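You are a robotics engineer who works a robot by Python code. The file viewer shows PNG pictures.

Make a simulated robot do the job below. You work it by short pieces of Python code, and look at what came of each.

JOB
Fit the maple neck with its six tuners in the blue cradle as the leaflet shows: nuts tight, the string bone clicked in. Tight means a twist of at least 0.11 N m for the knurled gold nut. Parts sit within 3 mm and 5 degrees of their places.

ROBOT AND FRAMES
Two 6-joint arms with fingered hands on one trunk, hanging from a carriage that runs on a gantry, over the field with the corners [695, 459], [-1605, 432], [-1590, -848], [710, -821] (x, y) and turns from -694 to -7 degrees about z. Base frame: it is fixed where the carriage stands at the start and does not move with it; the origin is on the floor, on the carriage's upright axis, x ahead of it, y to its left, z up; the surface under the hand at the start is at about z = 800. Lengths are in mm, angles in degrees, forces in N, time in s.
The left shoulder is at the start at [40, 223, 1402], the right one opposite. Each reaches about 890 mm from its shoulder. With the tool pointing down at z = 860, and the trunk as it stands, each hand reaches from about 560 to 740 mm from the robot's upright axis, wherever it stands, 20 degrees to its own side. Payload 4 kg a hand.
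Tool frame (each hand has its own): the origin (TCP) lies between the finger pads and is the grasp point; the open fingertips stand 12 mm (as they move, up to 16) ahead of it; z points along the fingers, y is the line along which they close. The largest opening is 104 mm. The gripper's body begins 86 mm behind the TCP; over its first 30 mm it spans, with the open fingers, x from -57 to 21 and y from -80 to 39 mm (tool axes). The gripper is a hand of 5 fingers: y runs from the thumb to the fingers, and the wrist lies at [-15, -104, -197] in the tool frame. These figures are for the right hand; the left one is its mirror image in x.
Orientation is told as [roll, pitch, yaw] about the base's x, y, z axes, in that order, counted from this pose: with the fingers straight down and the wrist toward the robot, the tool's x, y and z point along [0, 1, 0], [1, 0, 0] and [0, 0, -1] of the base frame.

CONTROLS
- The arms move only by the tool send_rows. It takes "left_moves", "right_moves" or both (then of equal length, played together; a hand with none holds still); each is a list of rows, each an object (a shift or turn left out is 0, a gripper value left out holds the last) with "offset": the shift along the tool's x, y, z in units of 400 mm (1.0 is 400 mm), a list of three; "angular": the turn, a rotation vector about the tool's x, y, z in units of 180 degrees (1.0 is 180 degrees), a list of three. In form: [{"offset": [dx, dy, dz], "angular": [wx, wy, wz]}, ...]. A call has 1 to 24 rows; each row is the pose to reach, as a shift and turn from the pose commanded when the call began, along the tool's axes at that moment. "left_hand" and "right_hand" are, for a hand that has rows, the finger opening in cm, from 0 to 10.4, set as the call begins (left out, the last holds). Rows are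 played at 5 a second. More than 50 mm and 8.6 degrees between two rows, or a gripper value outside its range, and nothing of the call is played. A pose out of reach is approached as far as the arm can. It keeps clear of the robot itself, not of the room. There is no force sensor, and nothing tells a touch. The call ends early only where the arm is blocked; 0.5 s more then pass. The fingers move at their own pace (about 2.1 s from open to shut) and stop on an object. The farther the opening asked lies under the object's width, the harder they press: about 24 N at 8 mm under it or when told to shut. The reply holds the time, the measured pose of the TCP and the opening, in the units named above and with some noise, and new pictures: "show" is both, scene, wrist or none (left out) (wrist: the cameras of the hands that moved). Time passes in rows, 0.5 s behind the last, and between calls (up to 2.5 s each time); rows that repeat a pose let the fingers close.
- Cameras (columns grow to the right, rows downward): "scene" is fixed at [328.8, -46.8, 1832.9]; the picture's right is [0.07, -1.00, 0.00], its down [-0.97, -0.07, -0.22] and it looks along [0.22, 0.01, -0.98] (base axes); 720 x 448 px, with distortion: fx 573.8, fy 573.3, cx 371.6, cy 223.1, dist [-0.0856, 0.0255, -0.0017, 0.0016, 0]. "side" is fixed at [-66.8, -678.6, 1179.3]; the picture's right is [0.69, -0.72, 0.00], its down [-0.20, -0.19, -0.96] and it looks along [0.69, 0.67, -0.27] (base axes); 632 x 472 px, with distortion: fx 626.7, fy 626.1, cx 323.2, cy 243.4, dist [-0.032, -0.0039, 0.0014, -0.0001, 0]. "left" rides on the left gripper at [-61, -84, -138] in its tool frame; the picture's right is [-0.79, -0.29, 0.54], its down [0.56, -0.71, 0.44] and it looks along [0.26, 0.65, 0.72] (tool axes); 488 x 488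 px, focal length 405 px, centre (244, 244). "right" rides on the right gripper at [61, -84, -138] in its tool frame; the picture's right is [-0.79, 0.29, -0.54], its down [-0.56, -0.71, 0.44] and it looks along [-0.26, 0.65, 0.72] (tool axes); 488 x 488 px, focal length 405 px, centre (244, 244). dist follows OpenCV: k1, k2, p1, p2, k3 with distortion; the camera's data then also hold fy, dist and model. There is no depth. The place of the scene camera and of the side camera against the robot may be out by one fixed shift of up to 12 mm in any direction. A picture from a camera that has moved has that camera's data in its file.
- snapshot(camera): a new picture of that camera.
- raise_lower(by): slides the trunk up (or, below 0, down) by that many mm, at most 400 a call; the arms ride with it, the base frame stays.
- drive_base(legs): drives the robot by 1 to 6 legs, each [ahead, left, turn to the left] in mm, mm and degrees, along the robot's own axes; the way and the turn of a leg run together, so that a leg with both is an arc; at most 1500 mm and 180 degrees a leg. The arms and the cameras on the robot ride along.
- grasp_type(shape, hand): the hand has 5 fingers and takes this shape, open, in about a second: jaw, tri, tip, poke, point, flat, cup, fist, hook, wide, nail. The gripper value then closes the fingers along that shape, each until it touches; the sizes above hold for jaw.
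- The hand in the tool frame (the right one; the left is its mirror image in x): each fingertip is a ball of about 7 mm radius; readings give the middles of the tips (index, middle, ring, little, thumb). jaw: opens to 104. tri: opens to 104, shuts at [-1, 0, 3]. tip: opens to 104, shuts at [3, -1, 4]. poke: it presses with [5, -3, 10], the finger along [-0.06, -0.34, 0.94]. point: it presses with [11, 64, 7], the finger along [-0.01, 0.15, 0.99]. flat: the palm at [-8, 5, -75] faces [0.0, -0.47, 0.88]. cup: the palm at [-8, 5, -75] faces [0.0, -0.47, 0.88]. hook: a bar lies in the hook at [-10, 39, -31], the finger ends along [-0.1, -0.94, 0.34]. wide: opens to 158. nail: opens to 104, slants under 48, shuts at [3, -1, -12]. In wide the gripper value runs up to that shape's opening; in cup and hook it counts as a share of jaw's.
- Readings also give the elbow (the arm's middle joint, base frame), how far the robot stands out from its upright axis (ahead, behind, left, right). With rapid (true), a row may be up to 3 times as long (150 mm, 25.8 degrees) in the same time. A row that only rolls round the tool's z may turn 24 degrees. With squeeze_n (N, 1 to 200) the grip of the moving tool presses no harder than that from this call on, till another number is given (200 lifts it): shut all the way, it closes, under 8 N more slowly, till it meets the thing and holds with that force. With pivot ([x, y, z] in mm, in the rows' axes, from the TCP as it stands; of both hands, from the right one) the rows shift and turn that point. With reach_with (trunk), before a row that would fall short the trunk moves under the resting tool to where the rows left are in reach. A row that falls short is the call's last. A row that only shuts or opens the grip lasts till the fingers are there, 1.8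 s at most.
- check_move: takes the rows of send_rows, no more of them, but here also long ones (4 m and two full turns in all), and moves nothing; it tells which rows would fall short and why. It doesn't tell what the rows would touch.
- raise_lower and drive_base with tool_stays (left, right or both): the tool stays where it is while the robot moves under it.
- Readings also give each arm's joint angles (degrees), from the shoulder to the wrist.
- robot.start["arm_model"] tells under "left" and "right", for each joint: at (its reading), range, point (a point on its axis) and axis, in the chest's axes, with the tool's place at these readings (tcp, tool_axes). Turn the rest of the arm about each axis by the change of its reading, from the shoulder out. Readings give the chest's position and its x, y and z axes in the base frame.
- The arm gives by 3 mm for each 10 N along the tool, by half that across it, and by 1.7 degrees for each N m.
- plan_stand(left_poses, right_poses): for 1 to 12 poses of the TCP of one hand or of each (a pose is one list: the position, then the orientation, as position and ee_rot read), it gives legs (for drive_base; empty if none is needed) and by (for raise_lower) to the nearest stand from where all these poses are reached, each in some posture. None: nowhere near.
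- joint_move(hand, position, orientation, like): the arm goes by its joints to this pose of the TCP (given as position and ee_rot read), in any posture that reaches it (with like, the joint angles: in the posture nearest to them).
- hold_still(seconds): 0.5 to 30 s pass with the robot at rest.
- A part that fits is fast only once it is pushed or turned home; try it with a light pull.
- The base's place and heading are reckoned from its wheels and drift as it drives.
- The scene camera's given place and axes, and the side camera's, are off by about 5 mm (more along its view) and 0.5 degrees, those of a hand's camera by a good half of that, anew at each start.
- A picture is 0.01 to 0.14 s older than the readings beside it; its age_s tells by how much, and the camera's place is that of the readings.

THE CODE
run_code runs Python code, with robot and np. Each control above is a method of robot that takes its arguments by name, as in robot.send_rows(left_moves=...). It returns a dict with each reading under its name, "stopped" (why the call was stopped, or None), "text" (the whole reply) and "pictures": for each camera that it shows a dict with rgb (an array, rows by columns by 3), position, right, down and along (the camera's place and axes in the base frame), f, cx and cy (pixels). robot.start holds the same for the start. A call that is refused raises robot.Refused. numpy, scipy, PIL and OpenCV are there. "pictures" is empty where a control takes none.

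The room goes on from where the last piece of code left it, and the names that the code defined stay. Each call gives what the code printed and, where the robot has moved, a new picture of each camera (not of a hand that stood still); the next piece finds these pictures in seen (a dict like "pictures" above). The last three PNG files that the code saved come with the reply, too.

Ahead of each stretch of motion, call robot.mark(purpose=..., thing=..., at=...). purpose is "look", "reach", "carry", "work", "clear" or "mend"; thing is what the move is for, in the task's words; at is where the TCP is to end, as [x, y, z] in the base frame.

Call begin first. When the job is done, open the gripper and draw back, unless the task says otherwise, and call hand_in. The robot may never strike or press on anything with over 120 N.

Request:
begin()

```text
The code runs in /workdir/runs/start0.
clock: 0.0
left_position: [512.8, 203.1, 1124.8]
left_ee_rot: [-0.4, 0.0, -0.5]
left_gripper_width: 103.6
left_shape: jaw
left_fingertips: [[-11.5, 58.2, 2.7], [10.1, 59.2, 4.2], [31.1, 59.2, 0.3], [55.0, 54.4, -18.2], [-0.5, -58.7, 2.3]]
left_joint angles: [23.1, 15.6, 0.0, 118.4, -163.9, 103.5, -172.5]
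left_elbow: [199.5, 317.4, 1105.5]
right_position: [471.6, -278.7, 1092.0]
right_ee_rot: [0.0, 0.0, 0.1]
right_gripper_width: 103.6
right_shape: jaw
right_fingertips: [[11.1, 58.3, 3.1], [-10.5, 58.9, 4.3], [-31.5, 59.8, -0.4], [-55.3, 55.5, -18.7], [-0.3, -59.4, 2.2]]
right_joint angles: [-50.4, 139.8, 0.0, 127.3, 2.9, -35.3, 137.4]
right_elbow: [259.6, -445.1, 1546.0]
trunk travel left (down, up): [-575.0, 225.0]
robot x, y, heading: [2.0, 0.1, 0.1]
stands out: [589.0, 94.0, 377.0, 524.0]
chest position: [0.2, -0.5, 1403.2]
chest axes: [[1.0, 0.0, 0.0], [0.0, 1.0, 0.0], [0.0, 0.0, 1.0]]
at 0 s; pictures: scene, right, left, side
```

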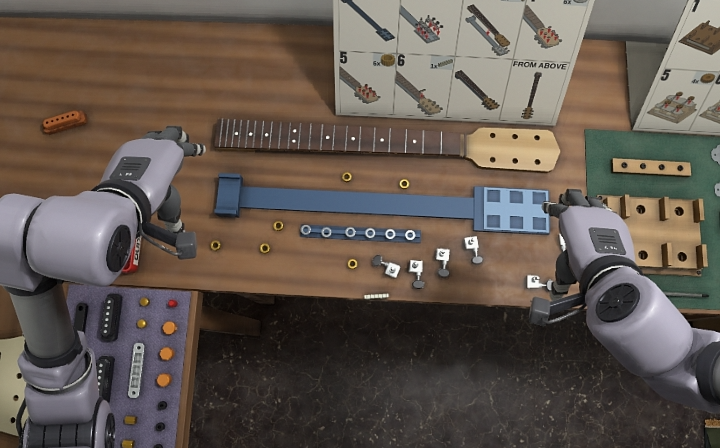

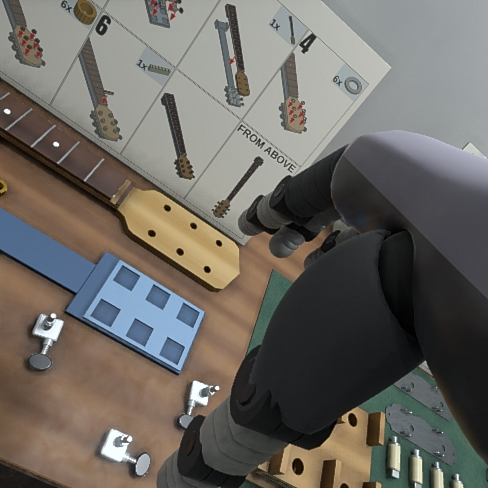

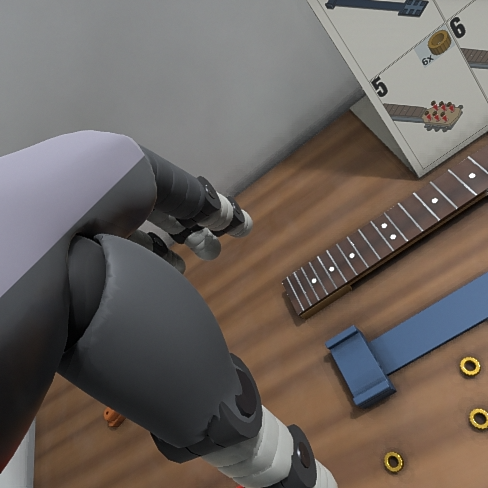

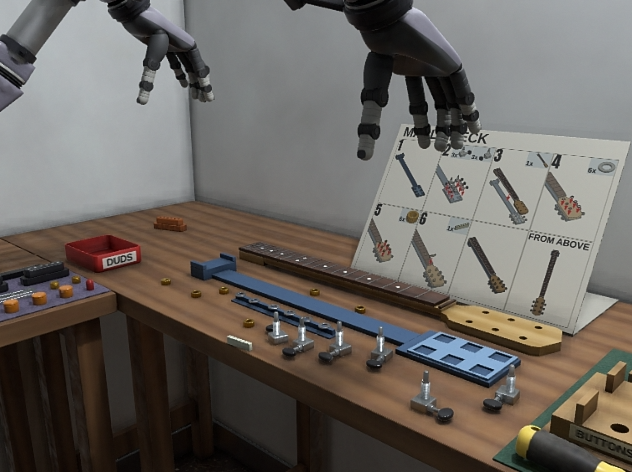

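```python
import numpy as np, cv2, json
from PIL import Image
print(robot.start.keys())
P=robot.start['pictures']
for k,v in P.items():
    print(k,{a:(b if a!='rgb' else b.shape) for a,b in v.items()})
def crop(pic,box,s,name):
    rgb=pic['rgb'] if isinstance(pic,dict) else pic
    x0,y0,x1,y1=box
    im=Image.fromarray(np.asarray(rgb).astype(np.uint8)).crop(box).resize((int((x1-x0)*s),int((y1-y0)*s)),Image.BICUBIC)
    im.save(name); return im
crop(P['side'],(340,110,632,340),4.5,'a.png')
crop(P['right'],(0,0,400,260),3.2,'b.png')
crop(P['scene'],(320,0,600,130),4.5,'c.png')
print(json.dumps(robot.start['arm_model'],default=str))
```

```text
dict_keys(['stopped', 'text', 'clock', 'left_position', 'left_ee_rot', 'left_gripper_width', 'left_shape', 'left_fingertips', 'left_joint angles', 'left_elbow', 'right_position', 'right_ee_rot', 'right_gripper_width', 'right_shape', 'right_fingertips', 'right_joint angles', 'right_elbow', 'trunk travel left (down, up)', 'robot x, y, heading', 'stands out', 'chest position', 'chest axes', 'pictures', 'arm_model'])
scene {'position': array([ 328.8,  -46.8, 1832.9]), 'right': array([ 0.0674, -0.9977,  0.    ]), 'down': array([-0.9742, -0.0658, -0.2161]), 'along': array([ 0.2156,  0.0146, -0.9764]), 'f': 573.8, 'cx': 371.6, 'cy': 223.1, 'fy': 573.3, 'dist': array([-0.0856,  0.0255, -0.0017,  0.0016,  0.    ]), 'model': 'radial', 'age_s': 0.058, 'rgb': (448, 720, 3)}
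right {'position': array([ 387.5, -217.4, 1229.2]), 'right': array([ 0.288 , -0.789 ,  0.5426]), 'down': array([-0.7055, -0.558 , -0.4369]), 'along': array([ 0.6475, -0.257 , -0.7174]), 'f': 405.0, 'cx': 244.0, 'cy': 244.0, 'age_s': 0.043, 'rgb': (488, 488, 3)}
left {'position': array([ 427.2,  145.3, 1264. ]), 'right': array([-0.2954, -0.7898, -0.5375]), 'down': array([-0.7022,  0.561 , -0.4385]), 'along': array([ 0.6478,  0.2479, -0.7203]), 'f': 405.0, 'cx': 244.0, 'cy': 244.0, 'age_s': 0.037, 'rgb': (488, 488, 3)}
side {'position': array([ -66.8, -678.6, 1179.3]), 'right': array([ 0.694, -0.72 ,  0.   ]), 'down': array([-0.1953, -0.1883, -0.9625]), 'along': array([ 0.693 ,  0.6679, -0.2713]), 'f': 626.7, 'cx': 323.2, 'cy': 243.4, 'fy': 626.1, 'dist': array([-0.032 , -0.0039,  0.0014, -0.0001,  0.    ]), 'model': 'radial', 'age_s': 0.095, 'rgb': (472, 632, 3)}
{"left": {"at": [23.08, 15.56, 0.0, 118.43, -163.87, 103.46, -172.46], "range": [[-66.0, 170.0], [-23.0, 147.0], [0.0, 0.0], [2.0, 144.0], [-164.0, 164.0], [-115.0, 115.0], [-172.0, 172.0]], "point": [[40.0, 152.4, 0.0], [40.0, 223.0, 0.0], [79.0, 250.7, -91.5], [197.8, 315.3, -293.1], [283.3, 309.8, -235.3], [408.4, 221.0, -78.8], [441.5, 220.4, -122.7]], "axis": [[0.0, -1.0, 0.0], [0.92, 0.0, 0.3919], [0.0, 0.0, 0.0], [0.1051, -0.9633, -0.2468], [-0.6292, 0.1277, -0.7667], [0.113, 0.991, 0.0724], [-0.6014, 0.0102, 0.7989]], "slides": [false, false, false, false, false, false, false], "tcp": [512.6, 203.8, -276.0], "tool_axes": [[0.0082, 0.9999, -0.0066], [1.0, -0.0082, -0.0005], [-0.0005, -0.0066, -1.0]]}, "right": {"at": [-50.36, 139.77, 0.0, 127.32, 2.94, -35.33, 137.41], "range": [[-66.0, 170.0], [-23.0, 147.0], [0.0, 0.0], [2.0, 144.0], [-164.0, 164.0], [-115.0, 115.0], [-172.0, 172.0]], "point": [[40.0, -152.3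, 0.0], [40.0, -223.0, 0.0], [100.7, -289.7, 50.3], [261.6, -445.2, 144.3], [302.4, -422.1, 52.2], [367.9, -293.8, -113.0], [401.0, -293.8, -156.9]], "axis": [[0.0, -1.0, 0.0], [-0.6379, 0.0, 0.7701], [0.0, 0.0, 0.0], [0.4973, 0.7635, 0.412], [0.151, 0.3915, -0.9077], [0.5405, 0.7361, 0.4074], [0.6018, 0.0001, -0.7987]], "slides": [false, false, false, false, false, false, false], "tcp": [472.4, -278.8, -310.2], "tool_axes": [[-0.0001, 1.0, 0.0001], [1.0, 0.0001, 0.0], [0.0, 0.0001, -1.0]]}}
at 0 s; pictures: a.png, b.png, c.png
```

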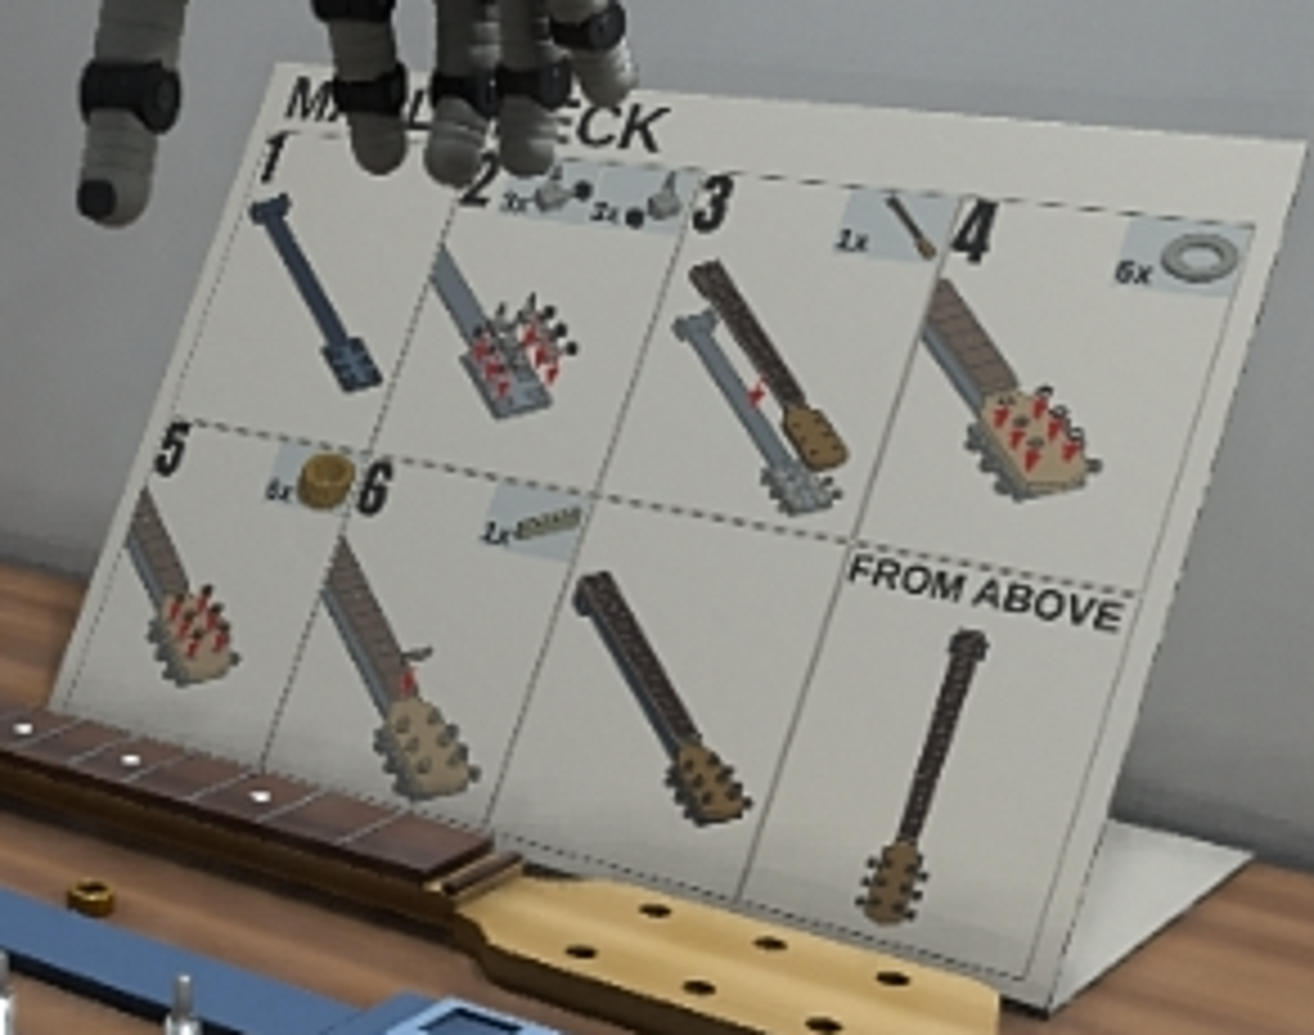

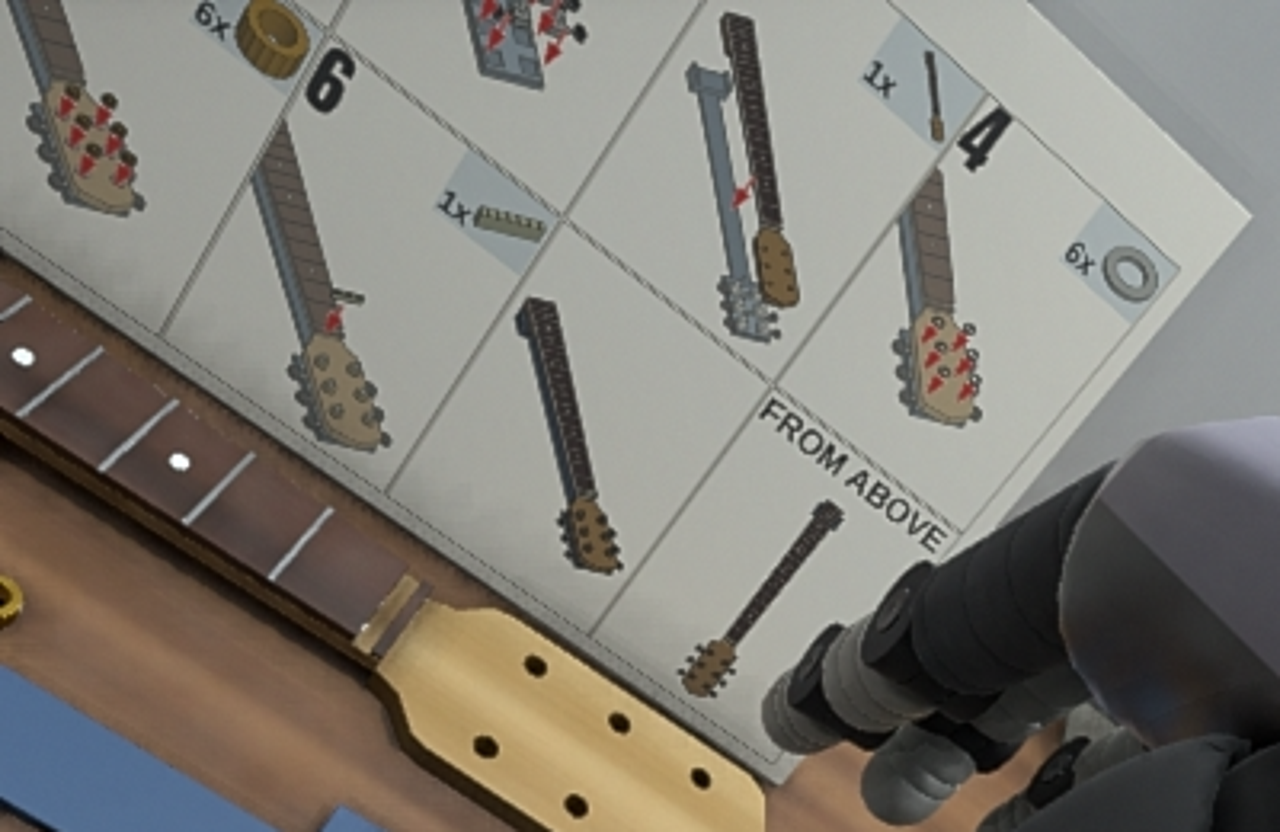

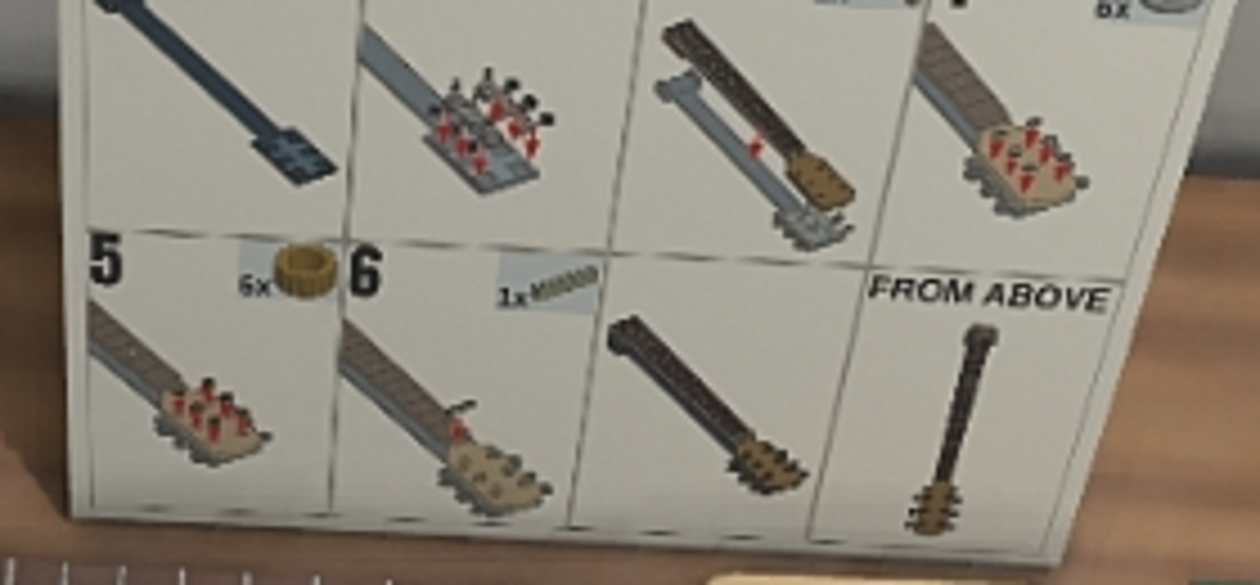

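```python
def snap(cam,n=1):
    ps=[]
    for i in range(n):
        r=robot.snapshot(camera=cam)
        ps.append(r['pictures'][cam])
    p=dict(ps[-1]); p['rgb']=np.mean([q['rgb'].astype(np.float32) for q in ps],axis=0)
    return p
S0={c:snap(c,8) for c in ['scene','side','right','left']}
def crop(pic,box,s,name,interp=cv2.INTER_CUBIC,gamma=1.0,grid=0):
    rgb=pic['rgb'] if isinstance(pic,dict) else pic
    x0,y0,x1,y1=box
    a=np.asarray(rgb,dtype=np.float32)[y0:y1,x0:x1]
    a=cv2.resize(a,None,fx=s,fy=s,interpolation=interp)
    a=255*(np.clip(a,0,255)/255)**gamma
    a=np.ascontiguousarray(a.astype(np.uint8))
    if grid:
        for x in range((x0//grid+1)*grid,x1,grid):
            X=int((x-x0+.5)*s); cv2.line(a,(X,0),(X,8),(255,255,0),1); cv2.putText(a,str(x),(X-12,20),0,0.4,(255,255,0),1)
        for y in range((y0//grid+1)*grid,y1,grid):
            Y=int((y-y0+.5)*s); cv2.line(a,(0,Y),(8,Y),(255,255,0),1); cv2.putText(a,str(y),(10,Y+4),0,0.4,(255,255,0),1)
    if name: Image.fromarray(a).save(name)
    return a
crop(S0['scene'],(340,160,580,310),6,'a.png',grid=10)
crop(S0['side'],(210,280,540,440),4.5,'b.png',grid=10)
crop(S0['right'],(0,170,260,488),4,'c.png',grid=10)
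print(robot.snapshot(camera='scene')['text'])
```

```text
taken
at 0 s; pictures: a.png, b.png, c.png
```

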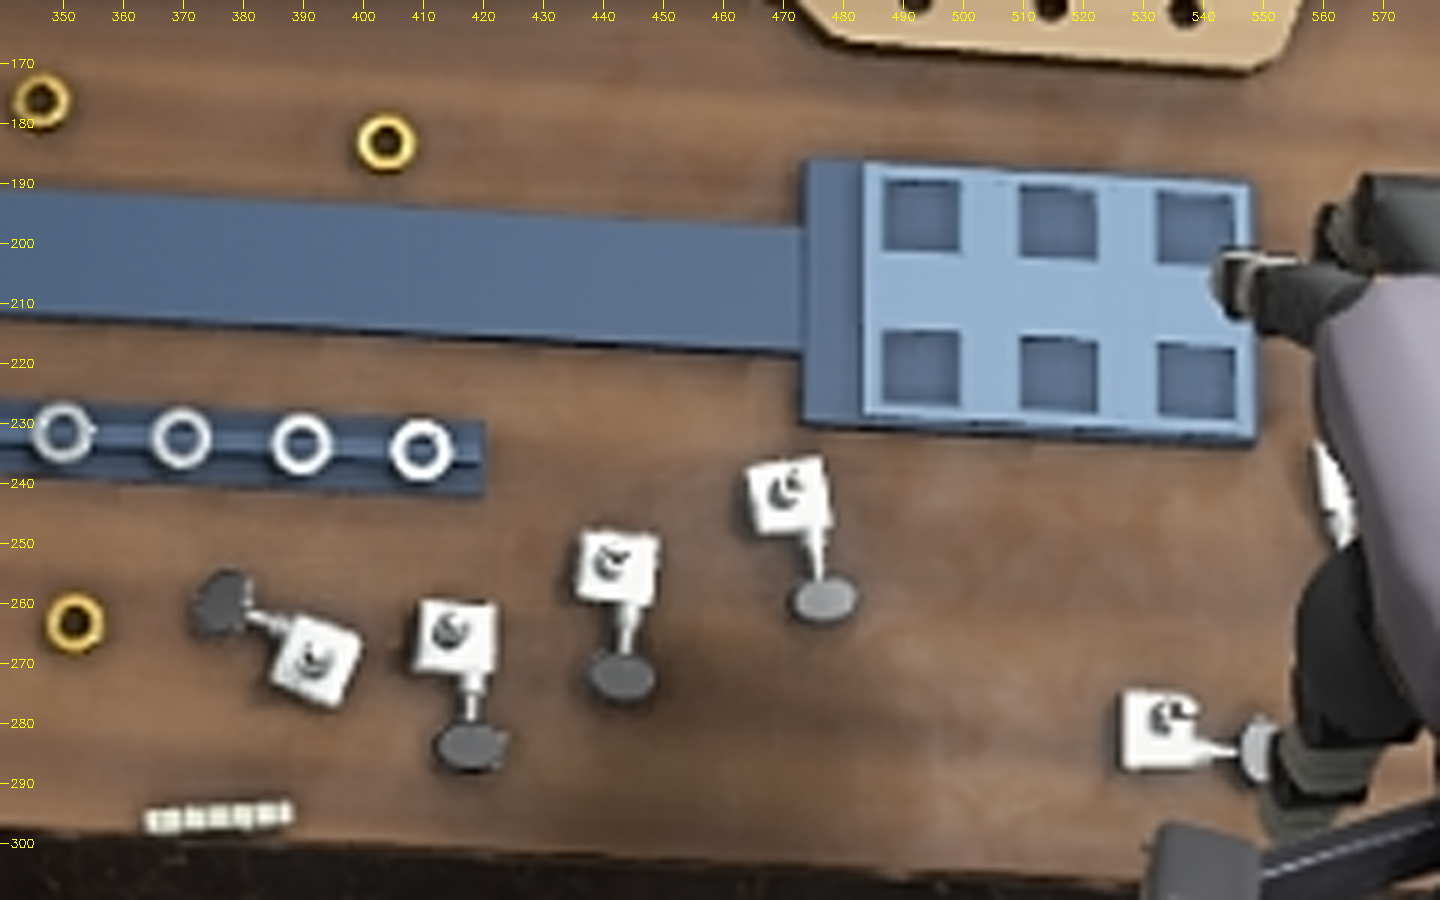

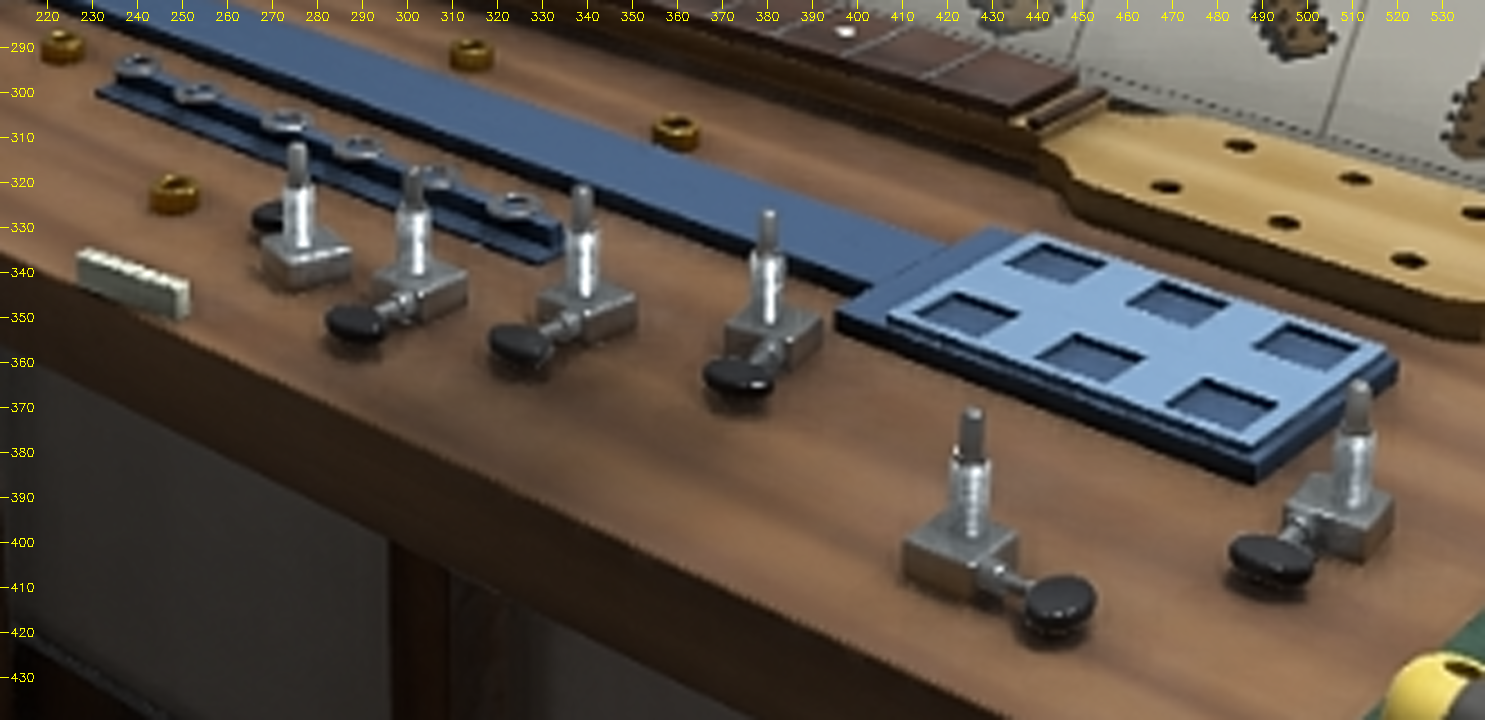

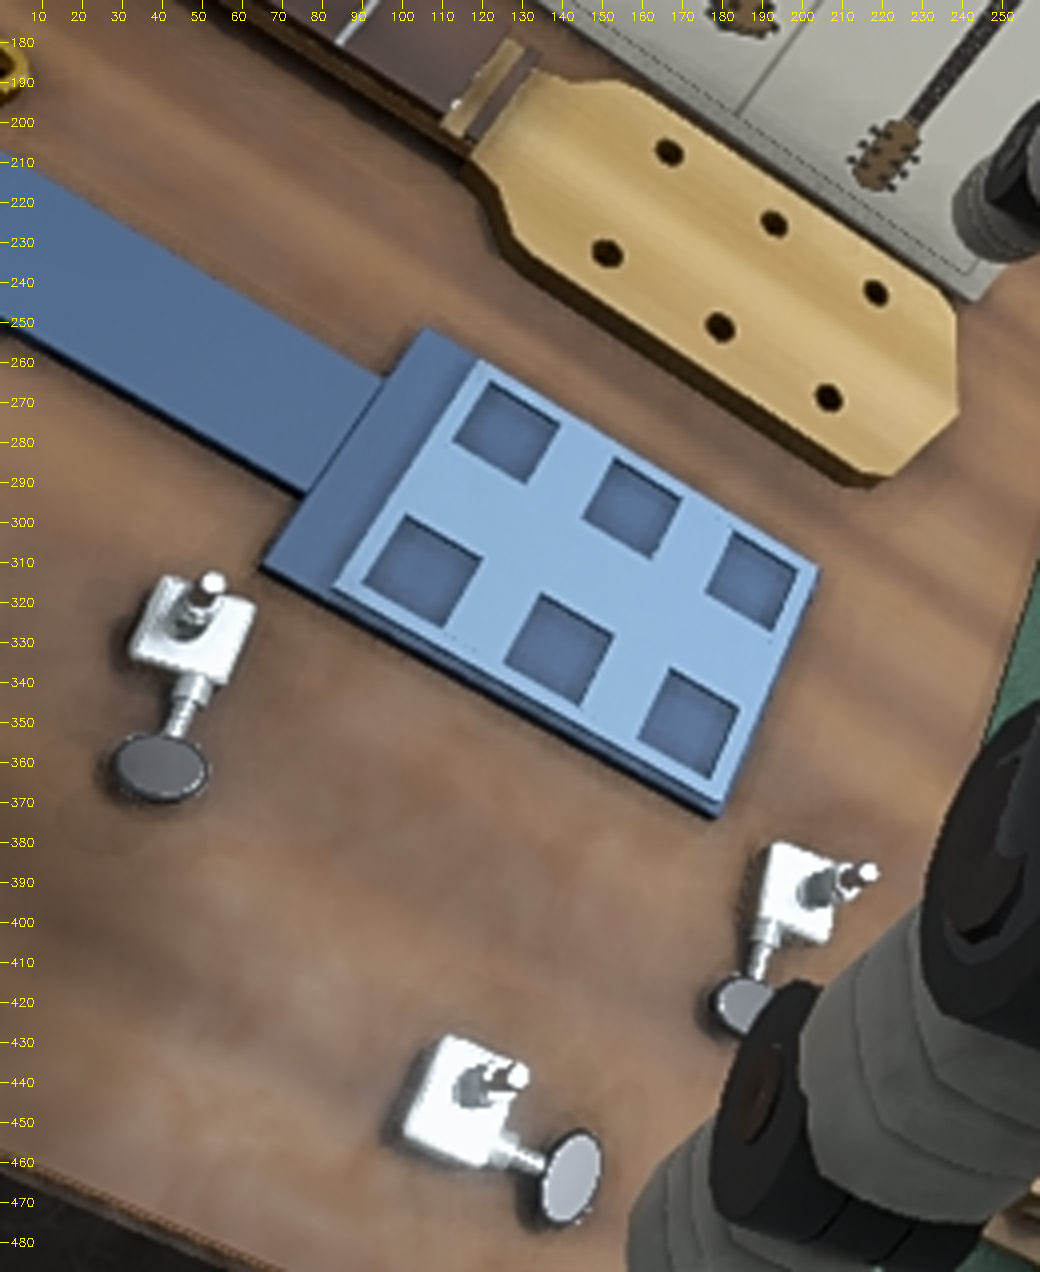

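```python
a=crop(S0['right'],(200,185,250,230),14,None,interp=cv2.INTER_LANCZOS4)
b=crop(S0['scene'],(512,92,545,125),19.1,None,interp=cv2.INTER_LANCZOS4)
c=crop(S0['side'],(522,288,555,321),19.1,None,interp=cv2.INTER_LANCZOS4)
h=min(x.shape[0] for x in (a,b,c))
Image.fromarray(np.hstack([x[:h] for x in (a,b,c)])).save('a.png')
a=crop(S0['side'],(430,140,505,210),9,None,interp=cv2.INTER_LANCZOS4)
b=crop(S0['scene'],(400,0,455,50),12.6,None,interp=cv2.INTER_LANCZOS4)
h=min(x.shape[0] for x in (a,b))
Image.fromarray(np.hstack([x[:h] for x in (a,b)])).save('b.png')
a=crop(S0['right'],(80,85,135,145),10,None,interp=cv2.INTER_LANCZOS4)
b=crop(S0['right'],(265,85,320,145),10,None,interp=cv2.INTER_LANCZOS4)
c=crop(S0['right'],(160,135,215,195),10,None,interp=cv2.INTER_LANCZOS4)
Image.fromarray(np.hstack([a,b,c])).save('c.png')
```

```text
at 0 s; pictures: a.png, b.png, c.png
```

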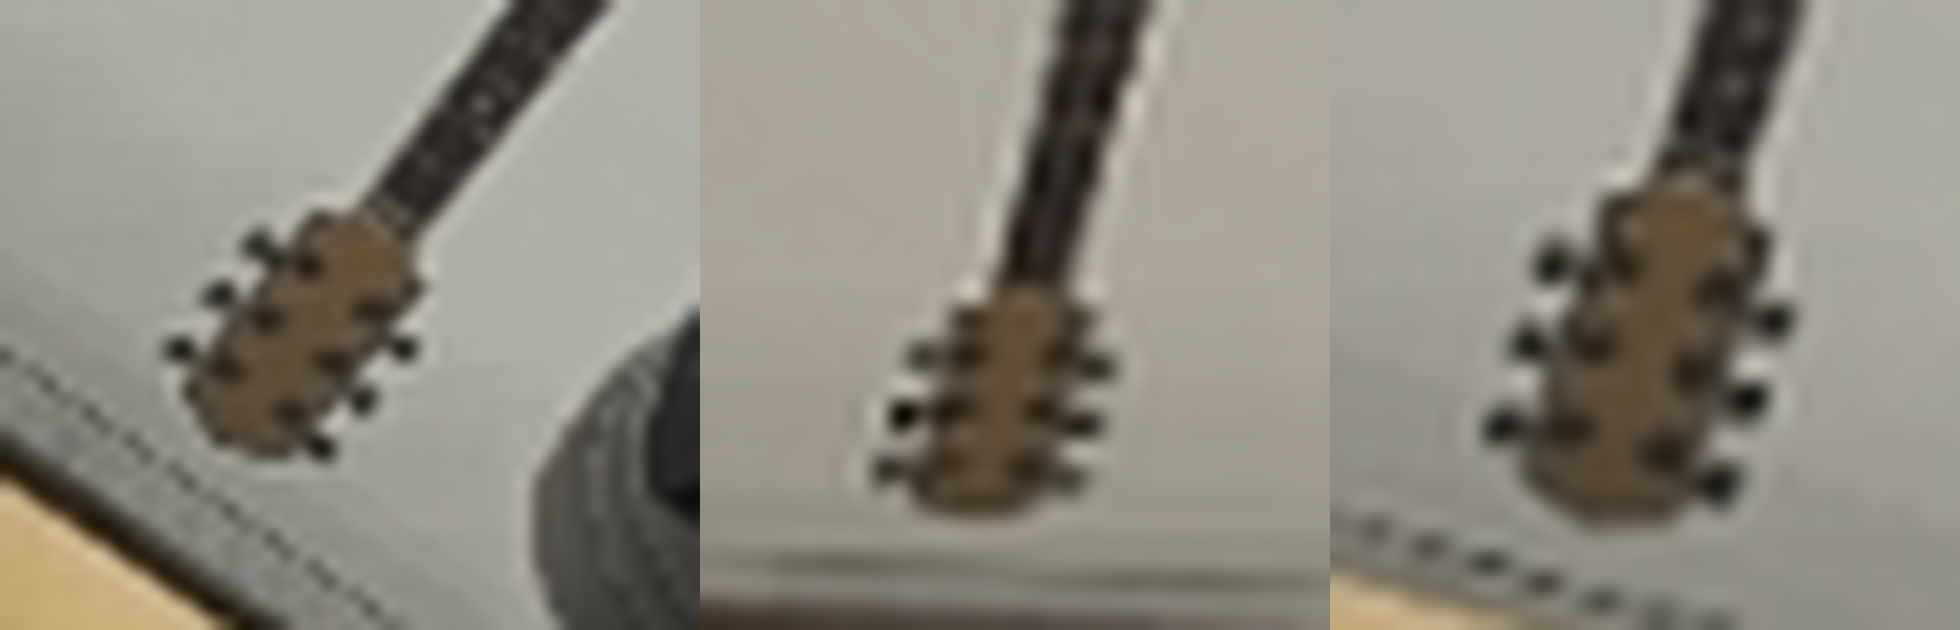

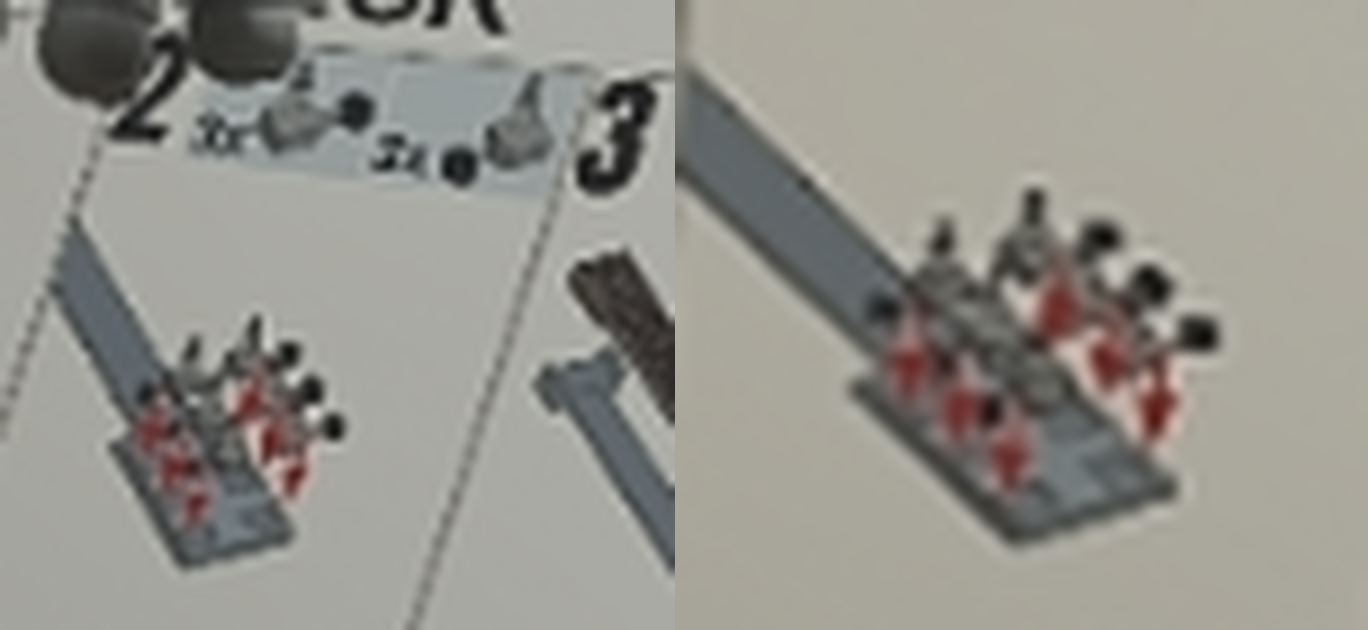

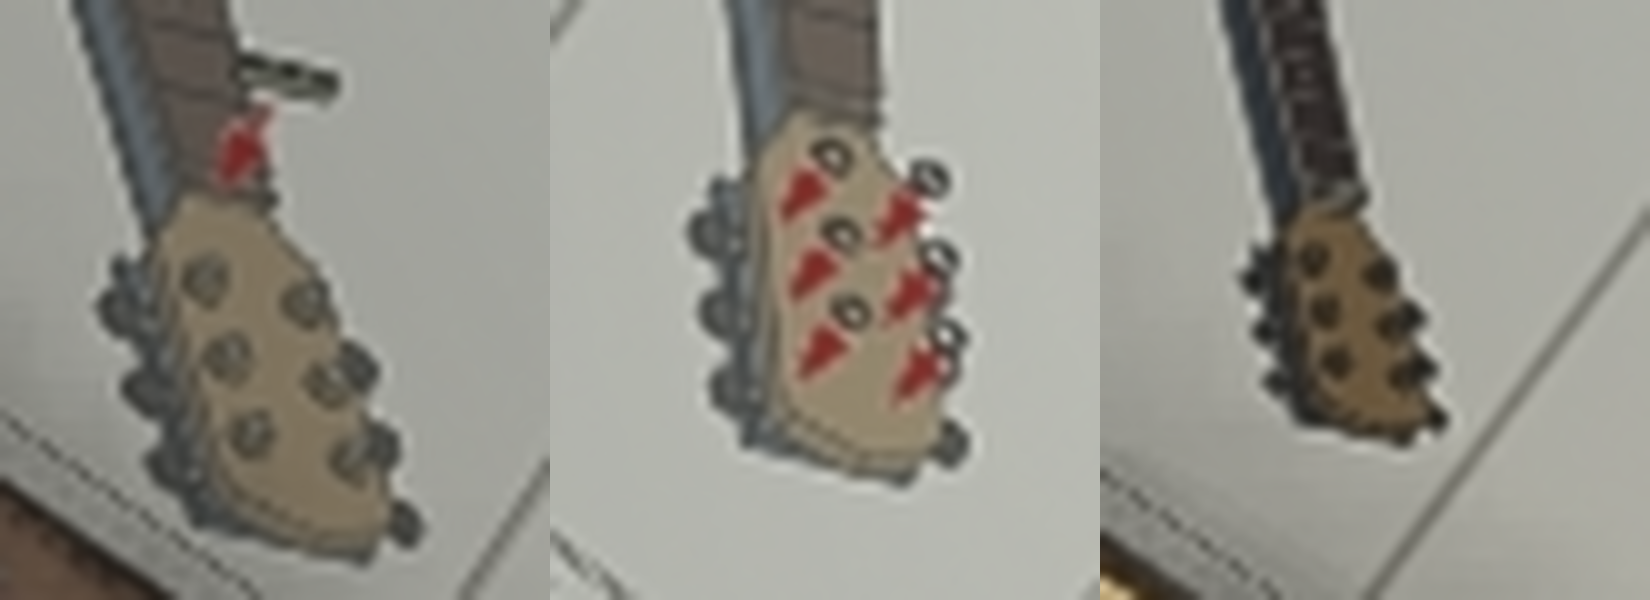

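```python
lib = r'''
import numpy as np, cv2
from PIL import Image
from scipy.spatial.transform import Rotation as Rot
from scipy.optimize import least_squares
R0=np.array([[0,1,0],[1,0,0],[0,0,-1.]]).T
def rpy2R(rpy): return Rot.from_euler('xyz',rpy,degrees=True).as_matrix()@R0
def R2rpy(R): return Rot.from_matrix(R@R0.T).as_euler('xyz',degrees=True)
def camR(p):
    M=np.array([p['right'],p['down'],p['along']]).T
    u,s,vt=np.linalg.svd(M); return u@vt
def proj(p,X):
    X=np.atleast_2d(np.asarray(X,float)); c=(X-p['position'])@camR(p)
    x=c[:,0]/c[:,2]; y=c[:,1]/c[:,2]
    if 'dist' in p:
        k1,k2,p1,p2,k3=p['dist']; r2=x*x+y*y; f=1+k1*r2+k2*r2*r2+k3*r2**3
        x,y=x*f+2*p1*x*y+p2*(r2+2*x*x), y*f+p1*(r2+2*y*y)+2*p2*x*y
    return np.stack([p['f']*x+p['cx'],p.get('fy',p['f'])*y+p['cy']],1)
def ray(p,uv):
    uv=np.atleast_2d(np.asarray(uv,float))
    x=(uv[:,0]-p['cx'])/p['f']; y=(uv[:,1]-p['cy'])/p.get('fy',p['f'])
    if 'dist' in p:
        k1,k2,p1,p2,k3=p['dist']; xd,yd=x.copy(),y.copy()
        for i in range(12):
            r2=x*x+y*y; f=1+k1*r2+k2*r2*r2+k3*r2**3
            x,y=(xd-2*p1*x*y-p2*(r2+2*x*x))/f,(yd-p1*(r2+2*y*y)-2*p2*x*y)/f
    d=np.stack([x,y,np.ones_like(x)],1)@camR(p).T
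    return d/np.linalg.norm(d,axis=1,keepdims=True)
def onz(p,uv,z):
    d=ray(p,uv); t=(z-p['position'][2])/d[:,2]
    return p['position']+d*t[:,None]
def tri(obs):
    A=np.zeros((3,3)); b=np.zeros(3)
    for p,uv in obs:
        d=ray(p,uv)[0]; M=np.eye(3)-np.outer(d,d); A+=M; b+=M@p['position']
    X=np.linalg.solve(A,b)
    return X,[np.round(proj(p,X)[0]-uv,1) for p,uv in obs]
def ortho(p,x0,x1,y0,y1,z,s=4,name=None,grid=10,gamma=1):
    # top view: picture up = +x, right = -y
    xs=x1-(np.arange(int((x1-x0)*s))+.5)/s; ys=y1-(np.arange(int((y1-y0)*s))+.5)/s
    Y,X=np.meshgrid(ys,xs); uv=proj(p,np.stack([X.ravel(),Y.ravel(),np.full(X.size,z)],1)).astype(np.float32)
    a=cv2.remap(np.asarray(p['rgb'],np.float32),uv[:,0].reshape(X.shape),uv[:,1].reshape(X.shape),cv2.INTER_CUBIC)
    a=np.ascontiguousarray((255*(np.clip(a,0,255)/255)**gamma).astype(np.uint8))
    if grid:
        for x in range(int(np.ceil(x0/grid))*grid,int(x1),grid):
            V=int((x1-x)*s); cv2.line(a,(0,V),(8,V),(255,255,0),1); cv2.putText(a,str(x),(10,V+4),0,0.4,(255,255,0),1)
        for y in range(int(np.ceil(y0/grid))*grid,int(y1),grid):
            U=int((y1-y)*s); cv2.line(a,(U,0),(U,8),(255,255,0),1); cv2.putText(a,str(y),(U-14,20),0,0.35,(255,255,0),1)
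    if name: Image.fromarray(a).save(name)
    return a
def blob(p,uv,r,dark=True,ch=None):
    g=np.asarray(p['rgb'],float); g=g.mean(2) if ch is None else g@np.array(ch,float)
    u,v=uv
    for it in range(4):
        x0,y0=int(round(u)),int(round(v)); R=int(r)+2
        yy,xx=np.mgrid[max(0,y0-R):min(g.shape[0],y0+R+1),max(0,x0-R):min(g.shape[1],x0+R+1)]; w=g[yy,xx]; d=np.hypot(xx-u,yy-v)
        bg=np.median(w[(d>r-0.7)&(d<=r+0.7)]); e=(bg-w) if dark else (w-bg)
        m=e[d<=r].max(); e=np.clip((e/m-0.25)/0.5,0,1)*(d<=r)
        u,v=(e*xx).sum()/e.sum(),(e*yy).sum()/e.sum()
    return np.array([u,v])
'''
open('lib.py','w').write(lib); exec(lib)
np.set_printoptions(precision=2,suppress=True,linewidth=160)
crop(S0['scene'],(195,105,400,270),7,'a.png',grid=10)
crop(S0['scene'],(400,110,570,180),8,'b.png',grid=10)
crop(S0['left'],(270,140,488,488),3.6,'c.png',grid=10)
print(tri([(S0['scene'],(492.5,160)),(S0['side'],(468.5,321)),(S0['right'],(151.5,232.8))]))
print(tri([(S0['scene'],(537,162)),(S0['side'],(522.5,337.3)),(S0['right'],(206.5,268.8))]))
print(tri([(S0['scene'],(483.5,186.5)),(S0['side'],(439.5,331.5)),(S0['right'],(119,259.5))]))
print(tri([(S0['scene'],(483.5,228)),(S0['side'],(407,350)),(S0['right'],(82.5,316.5))]))
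```

```text
(array([ 683.8 , -246.98,  824.91]), [array([0., 1.]), array([-0. ,  0.7]), array([ 0.9, -2. ])])
(array([ 686.  , -329.64,  824.03]), [array([-0.3,  1.1]), array([-0.4,  0.9]), array([ 1.7, -1.9])])
(array([ 632.15, -232.41,  820.45]), [array([0.1, 1.5]), array([0.2, 0.7]), array([ 1. , -2.7])])
(array([ 554.43, -234.05,  819.85]), [array([-0.1,  1.4]), array([0.5, 0.3]), array([ 1. , -2.3])])
at 0 s; pictures: a.png, b.png, c.png
```

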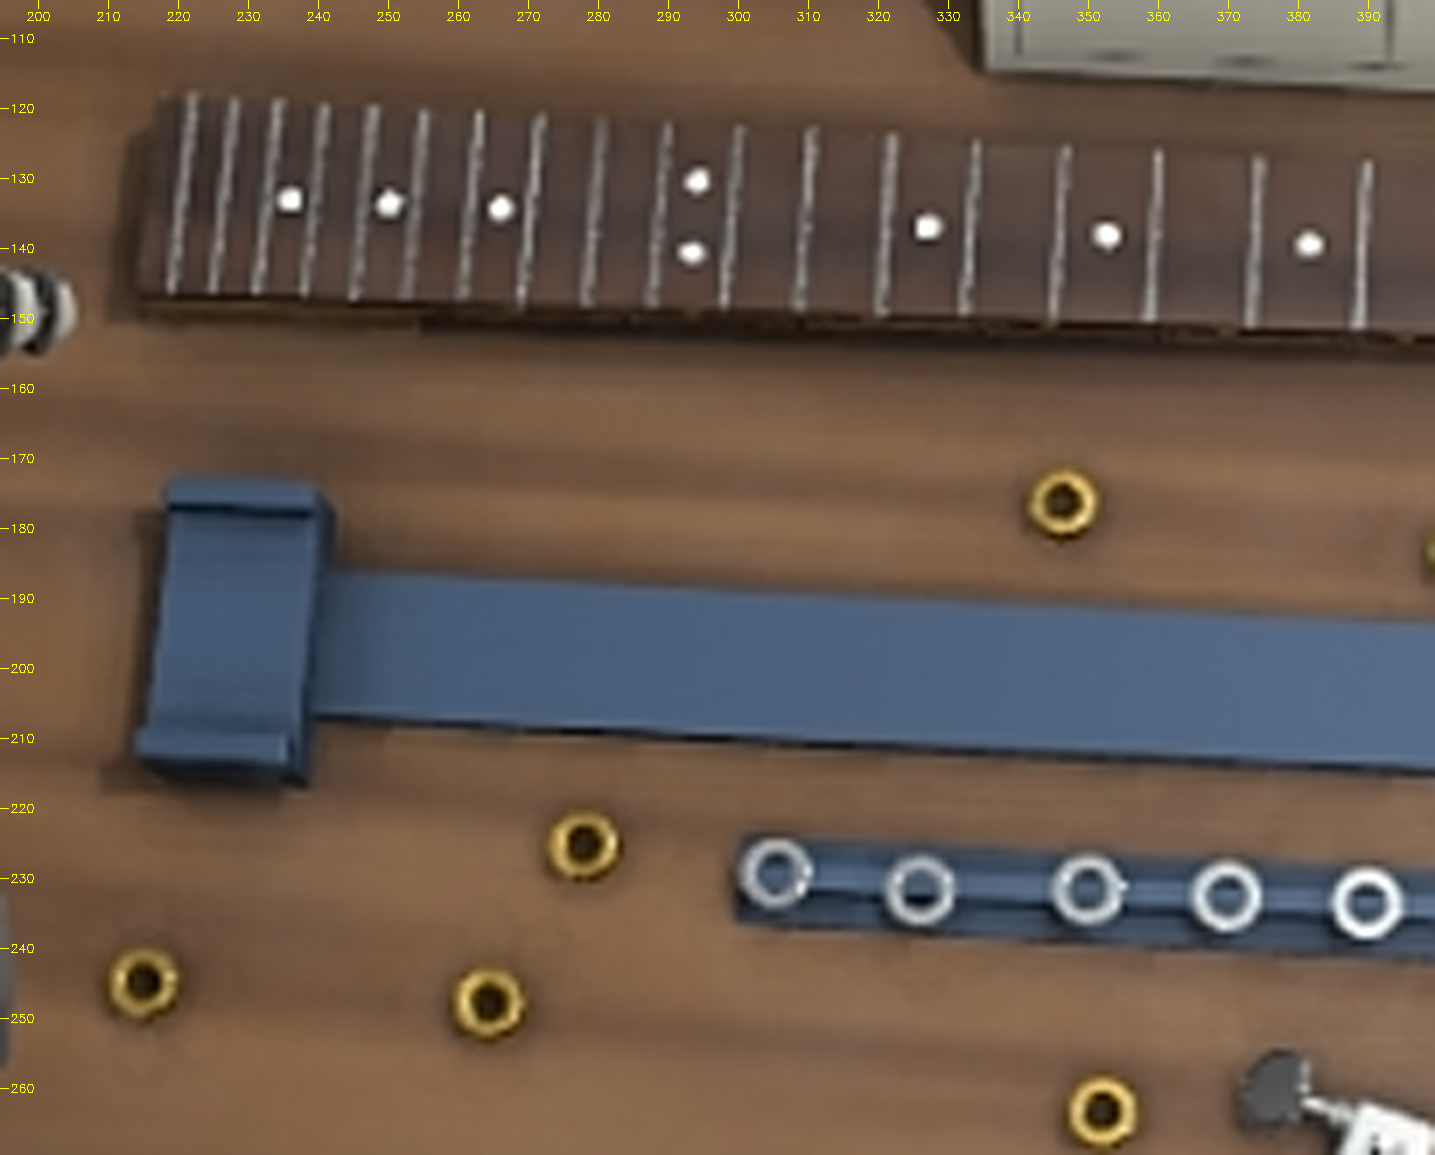

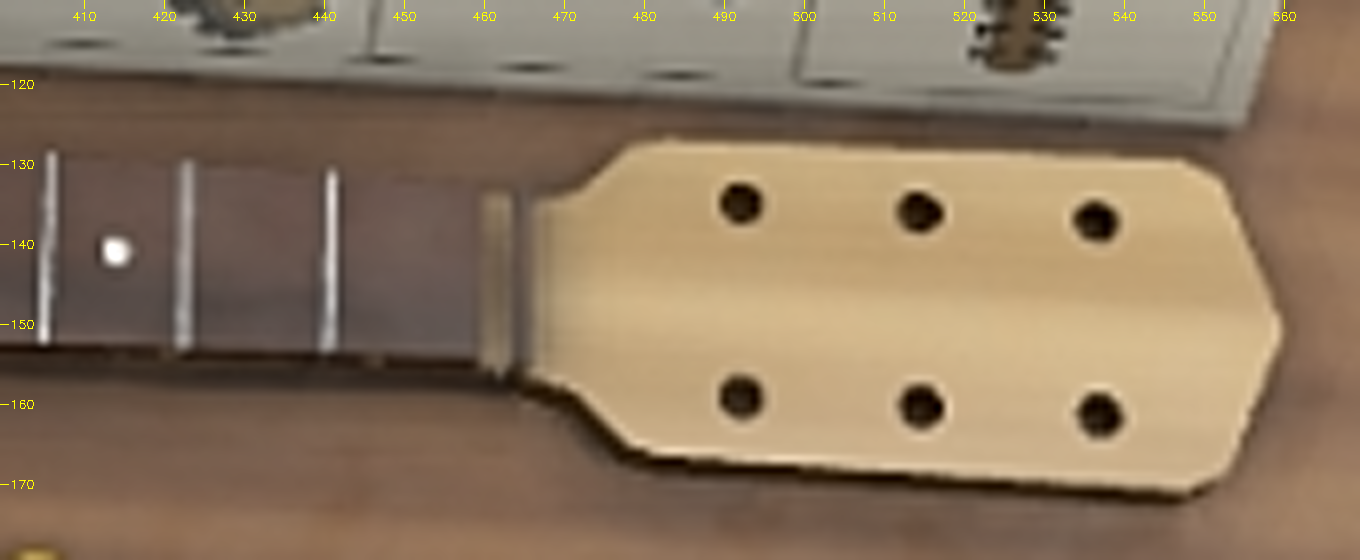

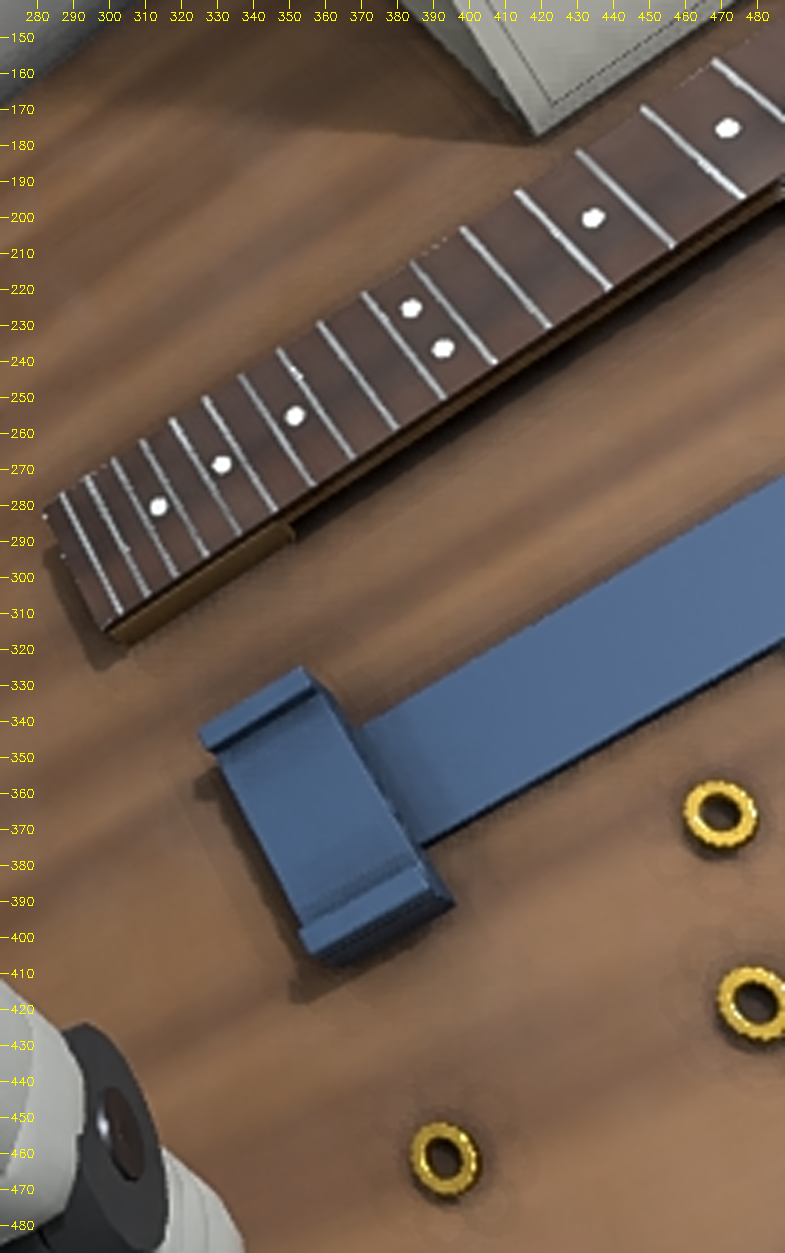

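```python
lib2=r'''
AM=robot.start['arm_model']
ACT=[0,1,3,4,5,6]
def _rod(a,t):
    K=np.array([[0,-a[2],a[1]],[a[2],0,-a[0]],[-a[1],a[0],0]]); return np.eye(3)+np.sin(t)*K+(1-np.cos(t))*K@K
_M={}
for h in AM:
    m=AM[h]; ax=np.array(m['axis'],float); 
    for i in ACT: ax[i]/=np.linalg.norm(ax[i])
    T=np.array(m['tool_axes']).T; u,s,vt=np.linalg.svd(T)
    _M[h]=(np.array(m['at']),ax,np.array(m['point'],float),np.array(m['tcp'],float),u@vt,np.array(m['range']))
def fk(h,q,full=False):
    at,ax,pt,tcp,T,rg=_M[h]; R=np.eye(3); t=np.zeros(3); A=[];Pp=[]
    for i in ACT:
        A.append(R@ax[i]); Pp.append(R@pt[i]+t)
        r=_rod(ax[i],np.radians(q[i]-at[i])); t=R@(pt[i]-r@pt[i])+t; R=R@r
    if full: return R@tcp+t,R@T,np.array(A),np.array(Pp)
    return R@tcp+t,R@T
def ik(h,p,R,q0,lim=True,it=40):
    q=np.array(q0,float); rg=_M[h][5]
    for k in range(it):
        pc,Rc,A,Pp=fk(h,q,True)
        e=np.r_[p-pc,300*Rot.from_matrix(R@Rc.T).as_rotvec()]
        if np.linalg.norm(e)<0.05: return q,True
        J=np.vstack([np.cross(A,pc-Pp).T,300*A.T])
        d=J.T@np.linalg.solve(J@J.T+25*np.eye(6),e); d=np.degrees(d); m=np.abs(d).max()
        if m>20: d*=20/m
        q[ACT]+=d
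        if lim: q=np.clip(q,rg[:,0],rg[:,1])
    return q,np.linalg.norm(e)<0.5
def allik(h,p,R,n=30,seed=0):
    rs=np.random.RandomState(seed); rg=_M[h][5]; out=[]
    for k in range(n):
        q,ok=ik(h,p,R,rs.uniform(rg[:,0],rg[:,1]))
        if ok and not any(np.abs(q-o).max()<2 for o in out): out.append(q)
    return out
def margin(h,q):
    rg=_M[h][5]; return np.minimum(q-rg[:,0],rg[:,1]-q)[ACT].min()
def yawrange(h,p,q0,y0,rp=(0,0)):
    out=[]
    for sg in (-1,1):
        q=q0.copy(); y=y0
        while abs(y-y0)<360:
            q2,ok=ik(h,p,rpy2R([rp[0],rp[1],y+sg*5]),q,it=15)
            if not ok or np.abs(q2-q).max()>30: break
            q=q2; y+=sg*5
        out.append(y)
    return out
'''
open('lib2.py','w').write(lib2); exec(lib2)
import time
t=time.time()
for x in (400,500,600,700):
  for y in (-290,-50):
    for dz in (-560,-450,-350):
        p=np.array([x,y,dz]); 
        s=allik('right',p,rpy2R([0,0,0]),14)
        print(x,y,dz,[(np.round(q[ACT]).astype(int).tolist(),yawrange('right',p,q,0)) for q in s])
print(time.time()-t)
```

```text
400 -290 -560 [([-14, 4, 106, 3, -54, 1], [-145, 125])]
400 -290 -450 [([-13, 6, 124, 4, -75, 3], [-115, 105]), ([-12, 39, 118, -153, 64, -161], [-10, 5])]
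400 -290 -350 [([-5, 8, 137, 6, -95, 6], [-95, 100]), ([-5, 51, 129, -143, 77, -150], [-25, 15])]
400 -50 -560 []
400 -50 -450 []
400 -50 -350 []
500 -290 -560 [([3, 3, 89, 3, -55, 0], [-155, 125])]
500 -290 -450 [([4, 4, 107, 3, -75, 1], [-120, 105])]
500 -290 -350 [([11, 5, 119, 5, -93, 2], [-100, 90]), ([12, 34, 111, -150, 83, -168], [-15, 0])]
500 -50 -560 []
500 -50 -450 []
500 -50 -350 []
600 -290 -560 [([21, 16, 60, -158, 45, 169], [0, 60]), ([21, 2, 65, 3, -49, -1], [-90, 65])]
600 -290 -450 [([21, 3, 85, 3, -69, 0], [-120, 95])]
600 -290 -350 [([26, 3, 97, 3, -86, 0], [-120, 100])]
600 -50 -560 [([24, -23, 51, -34, -42, 22], [0, 75])]
600 -50 -450 []
600 -50 -350 []
700 -290 -560 []
700 -290 -450 [([41, 14, 48, -162, 54, 168], [0, 35]), ([41, 2, 53, 2, -57, -1], [-65, 40])]
700 -290 -350 [([43, 2, 67, 2, -73, -1], [-85, 60])]
700 -50 -560 []
700 -50 -450 [([45, -21, 38, -28, -49, 22], [-30, 50])]
700 -50 -350 []
11.18817138671875
at 0 s; pictures: none, as the robot has not moved
```

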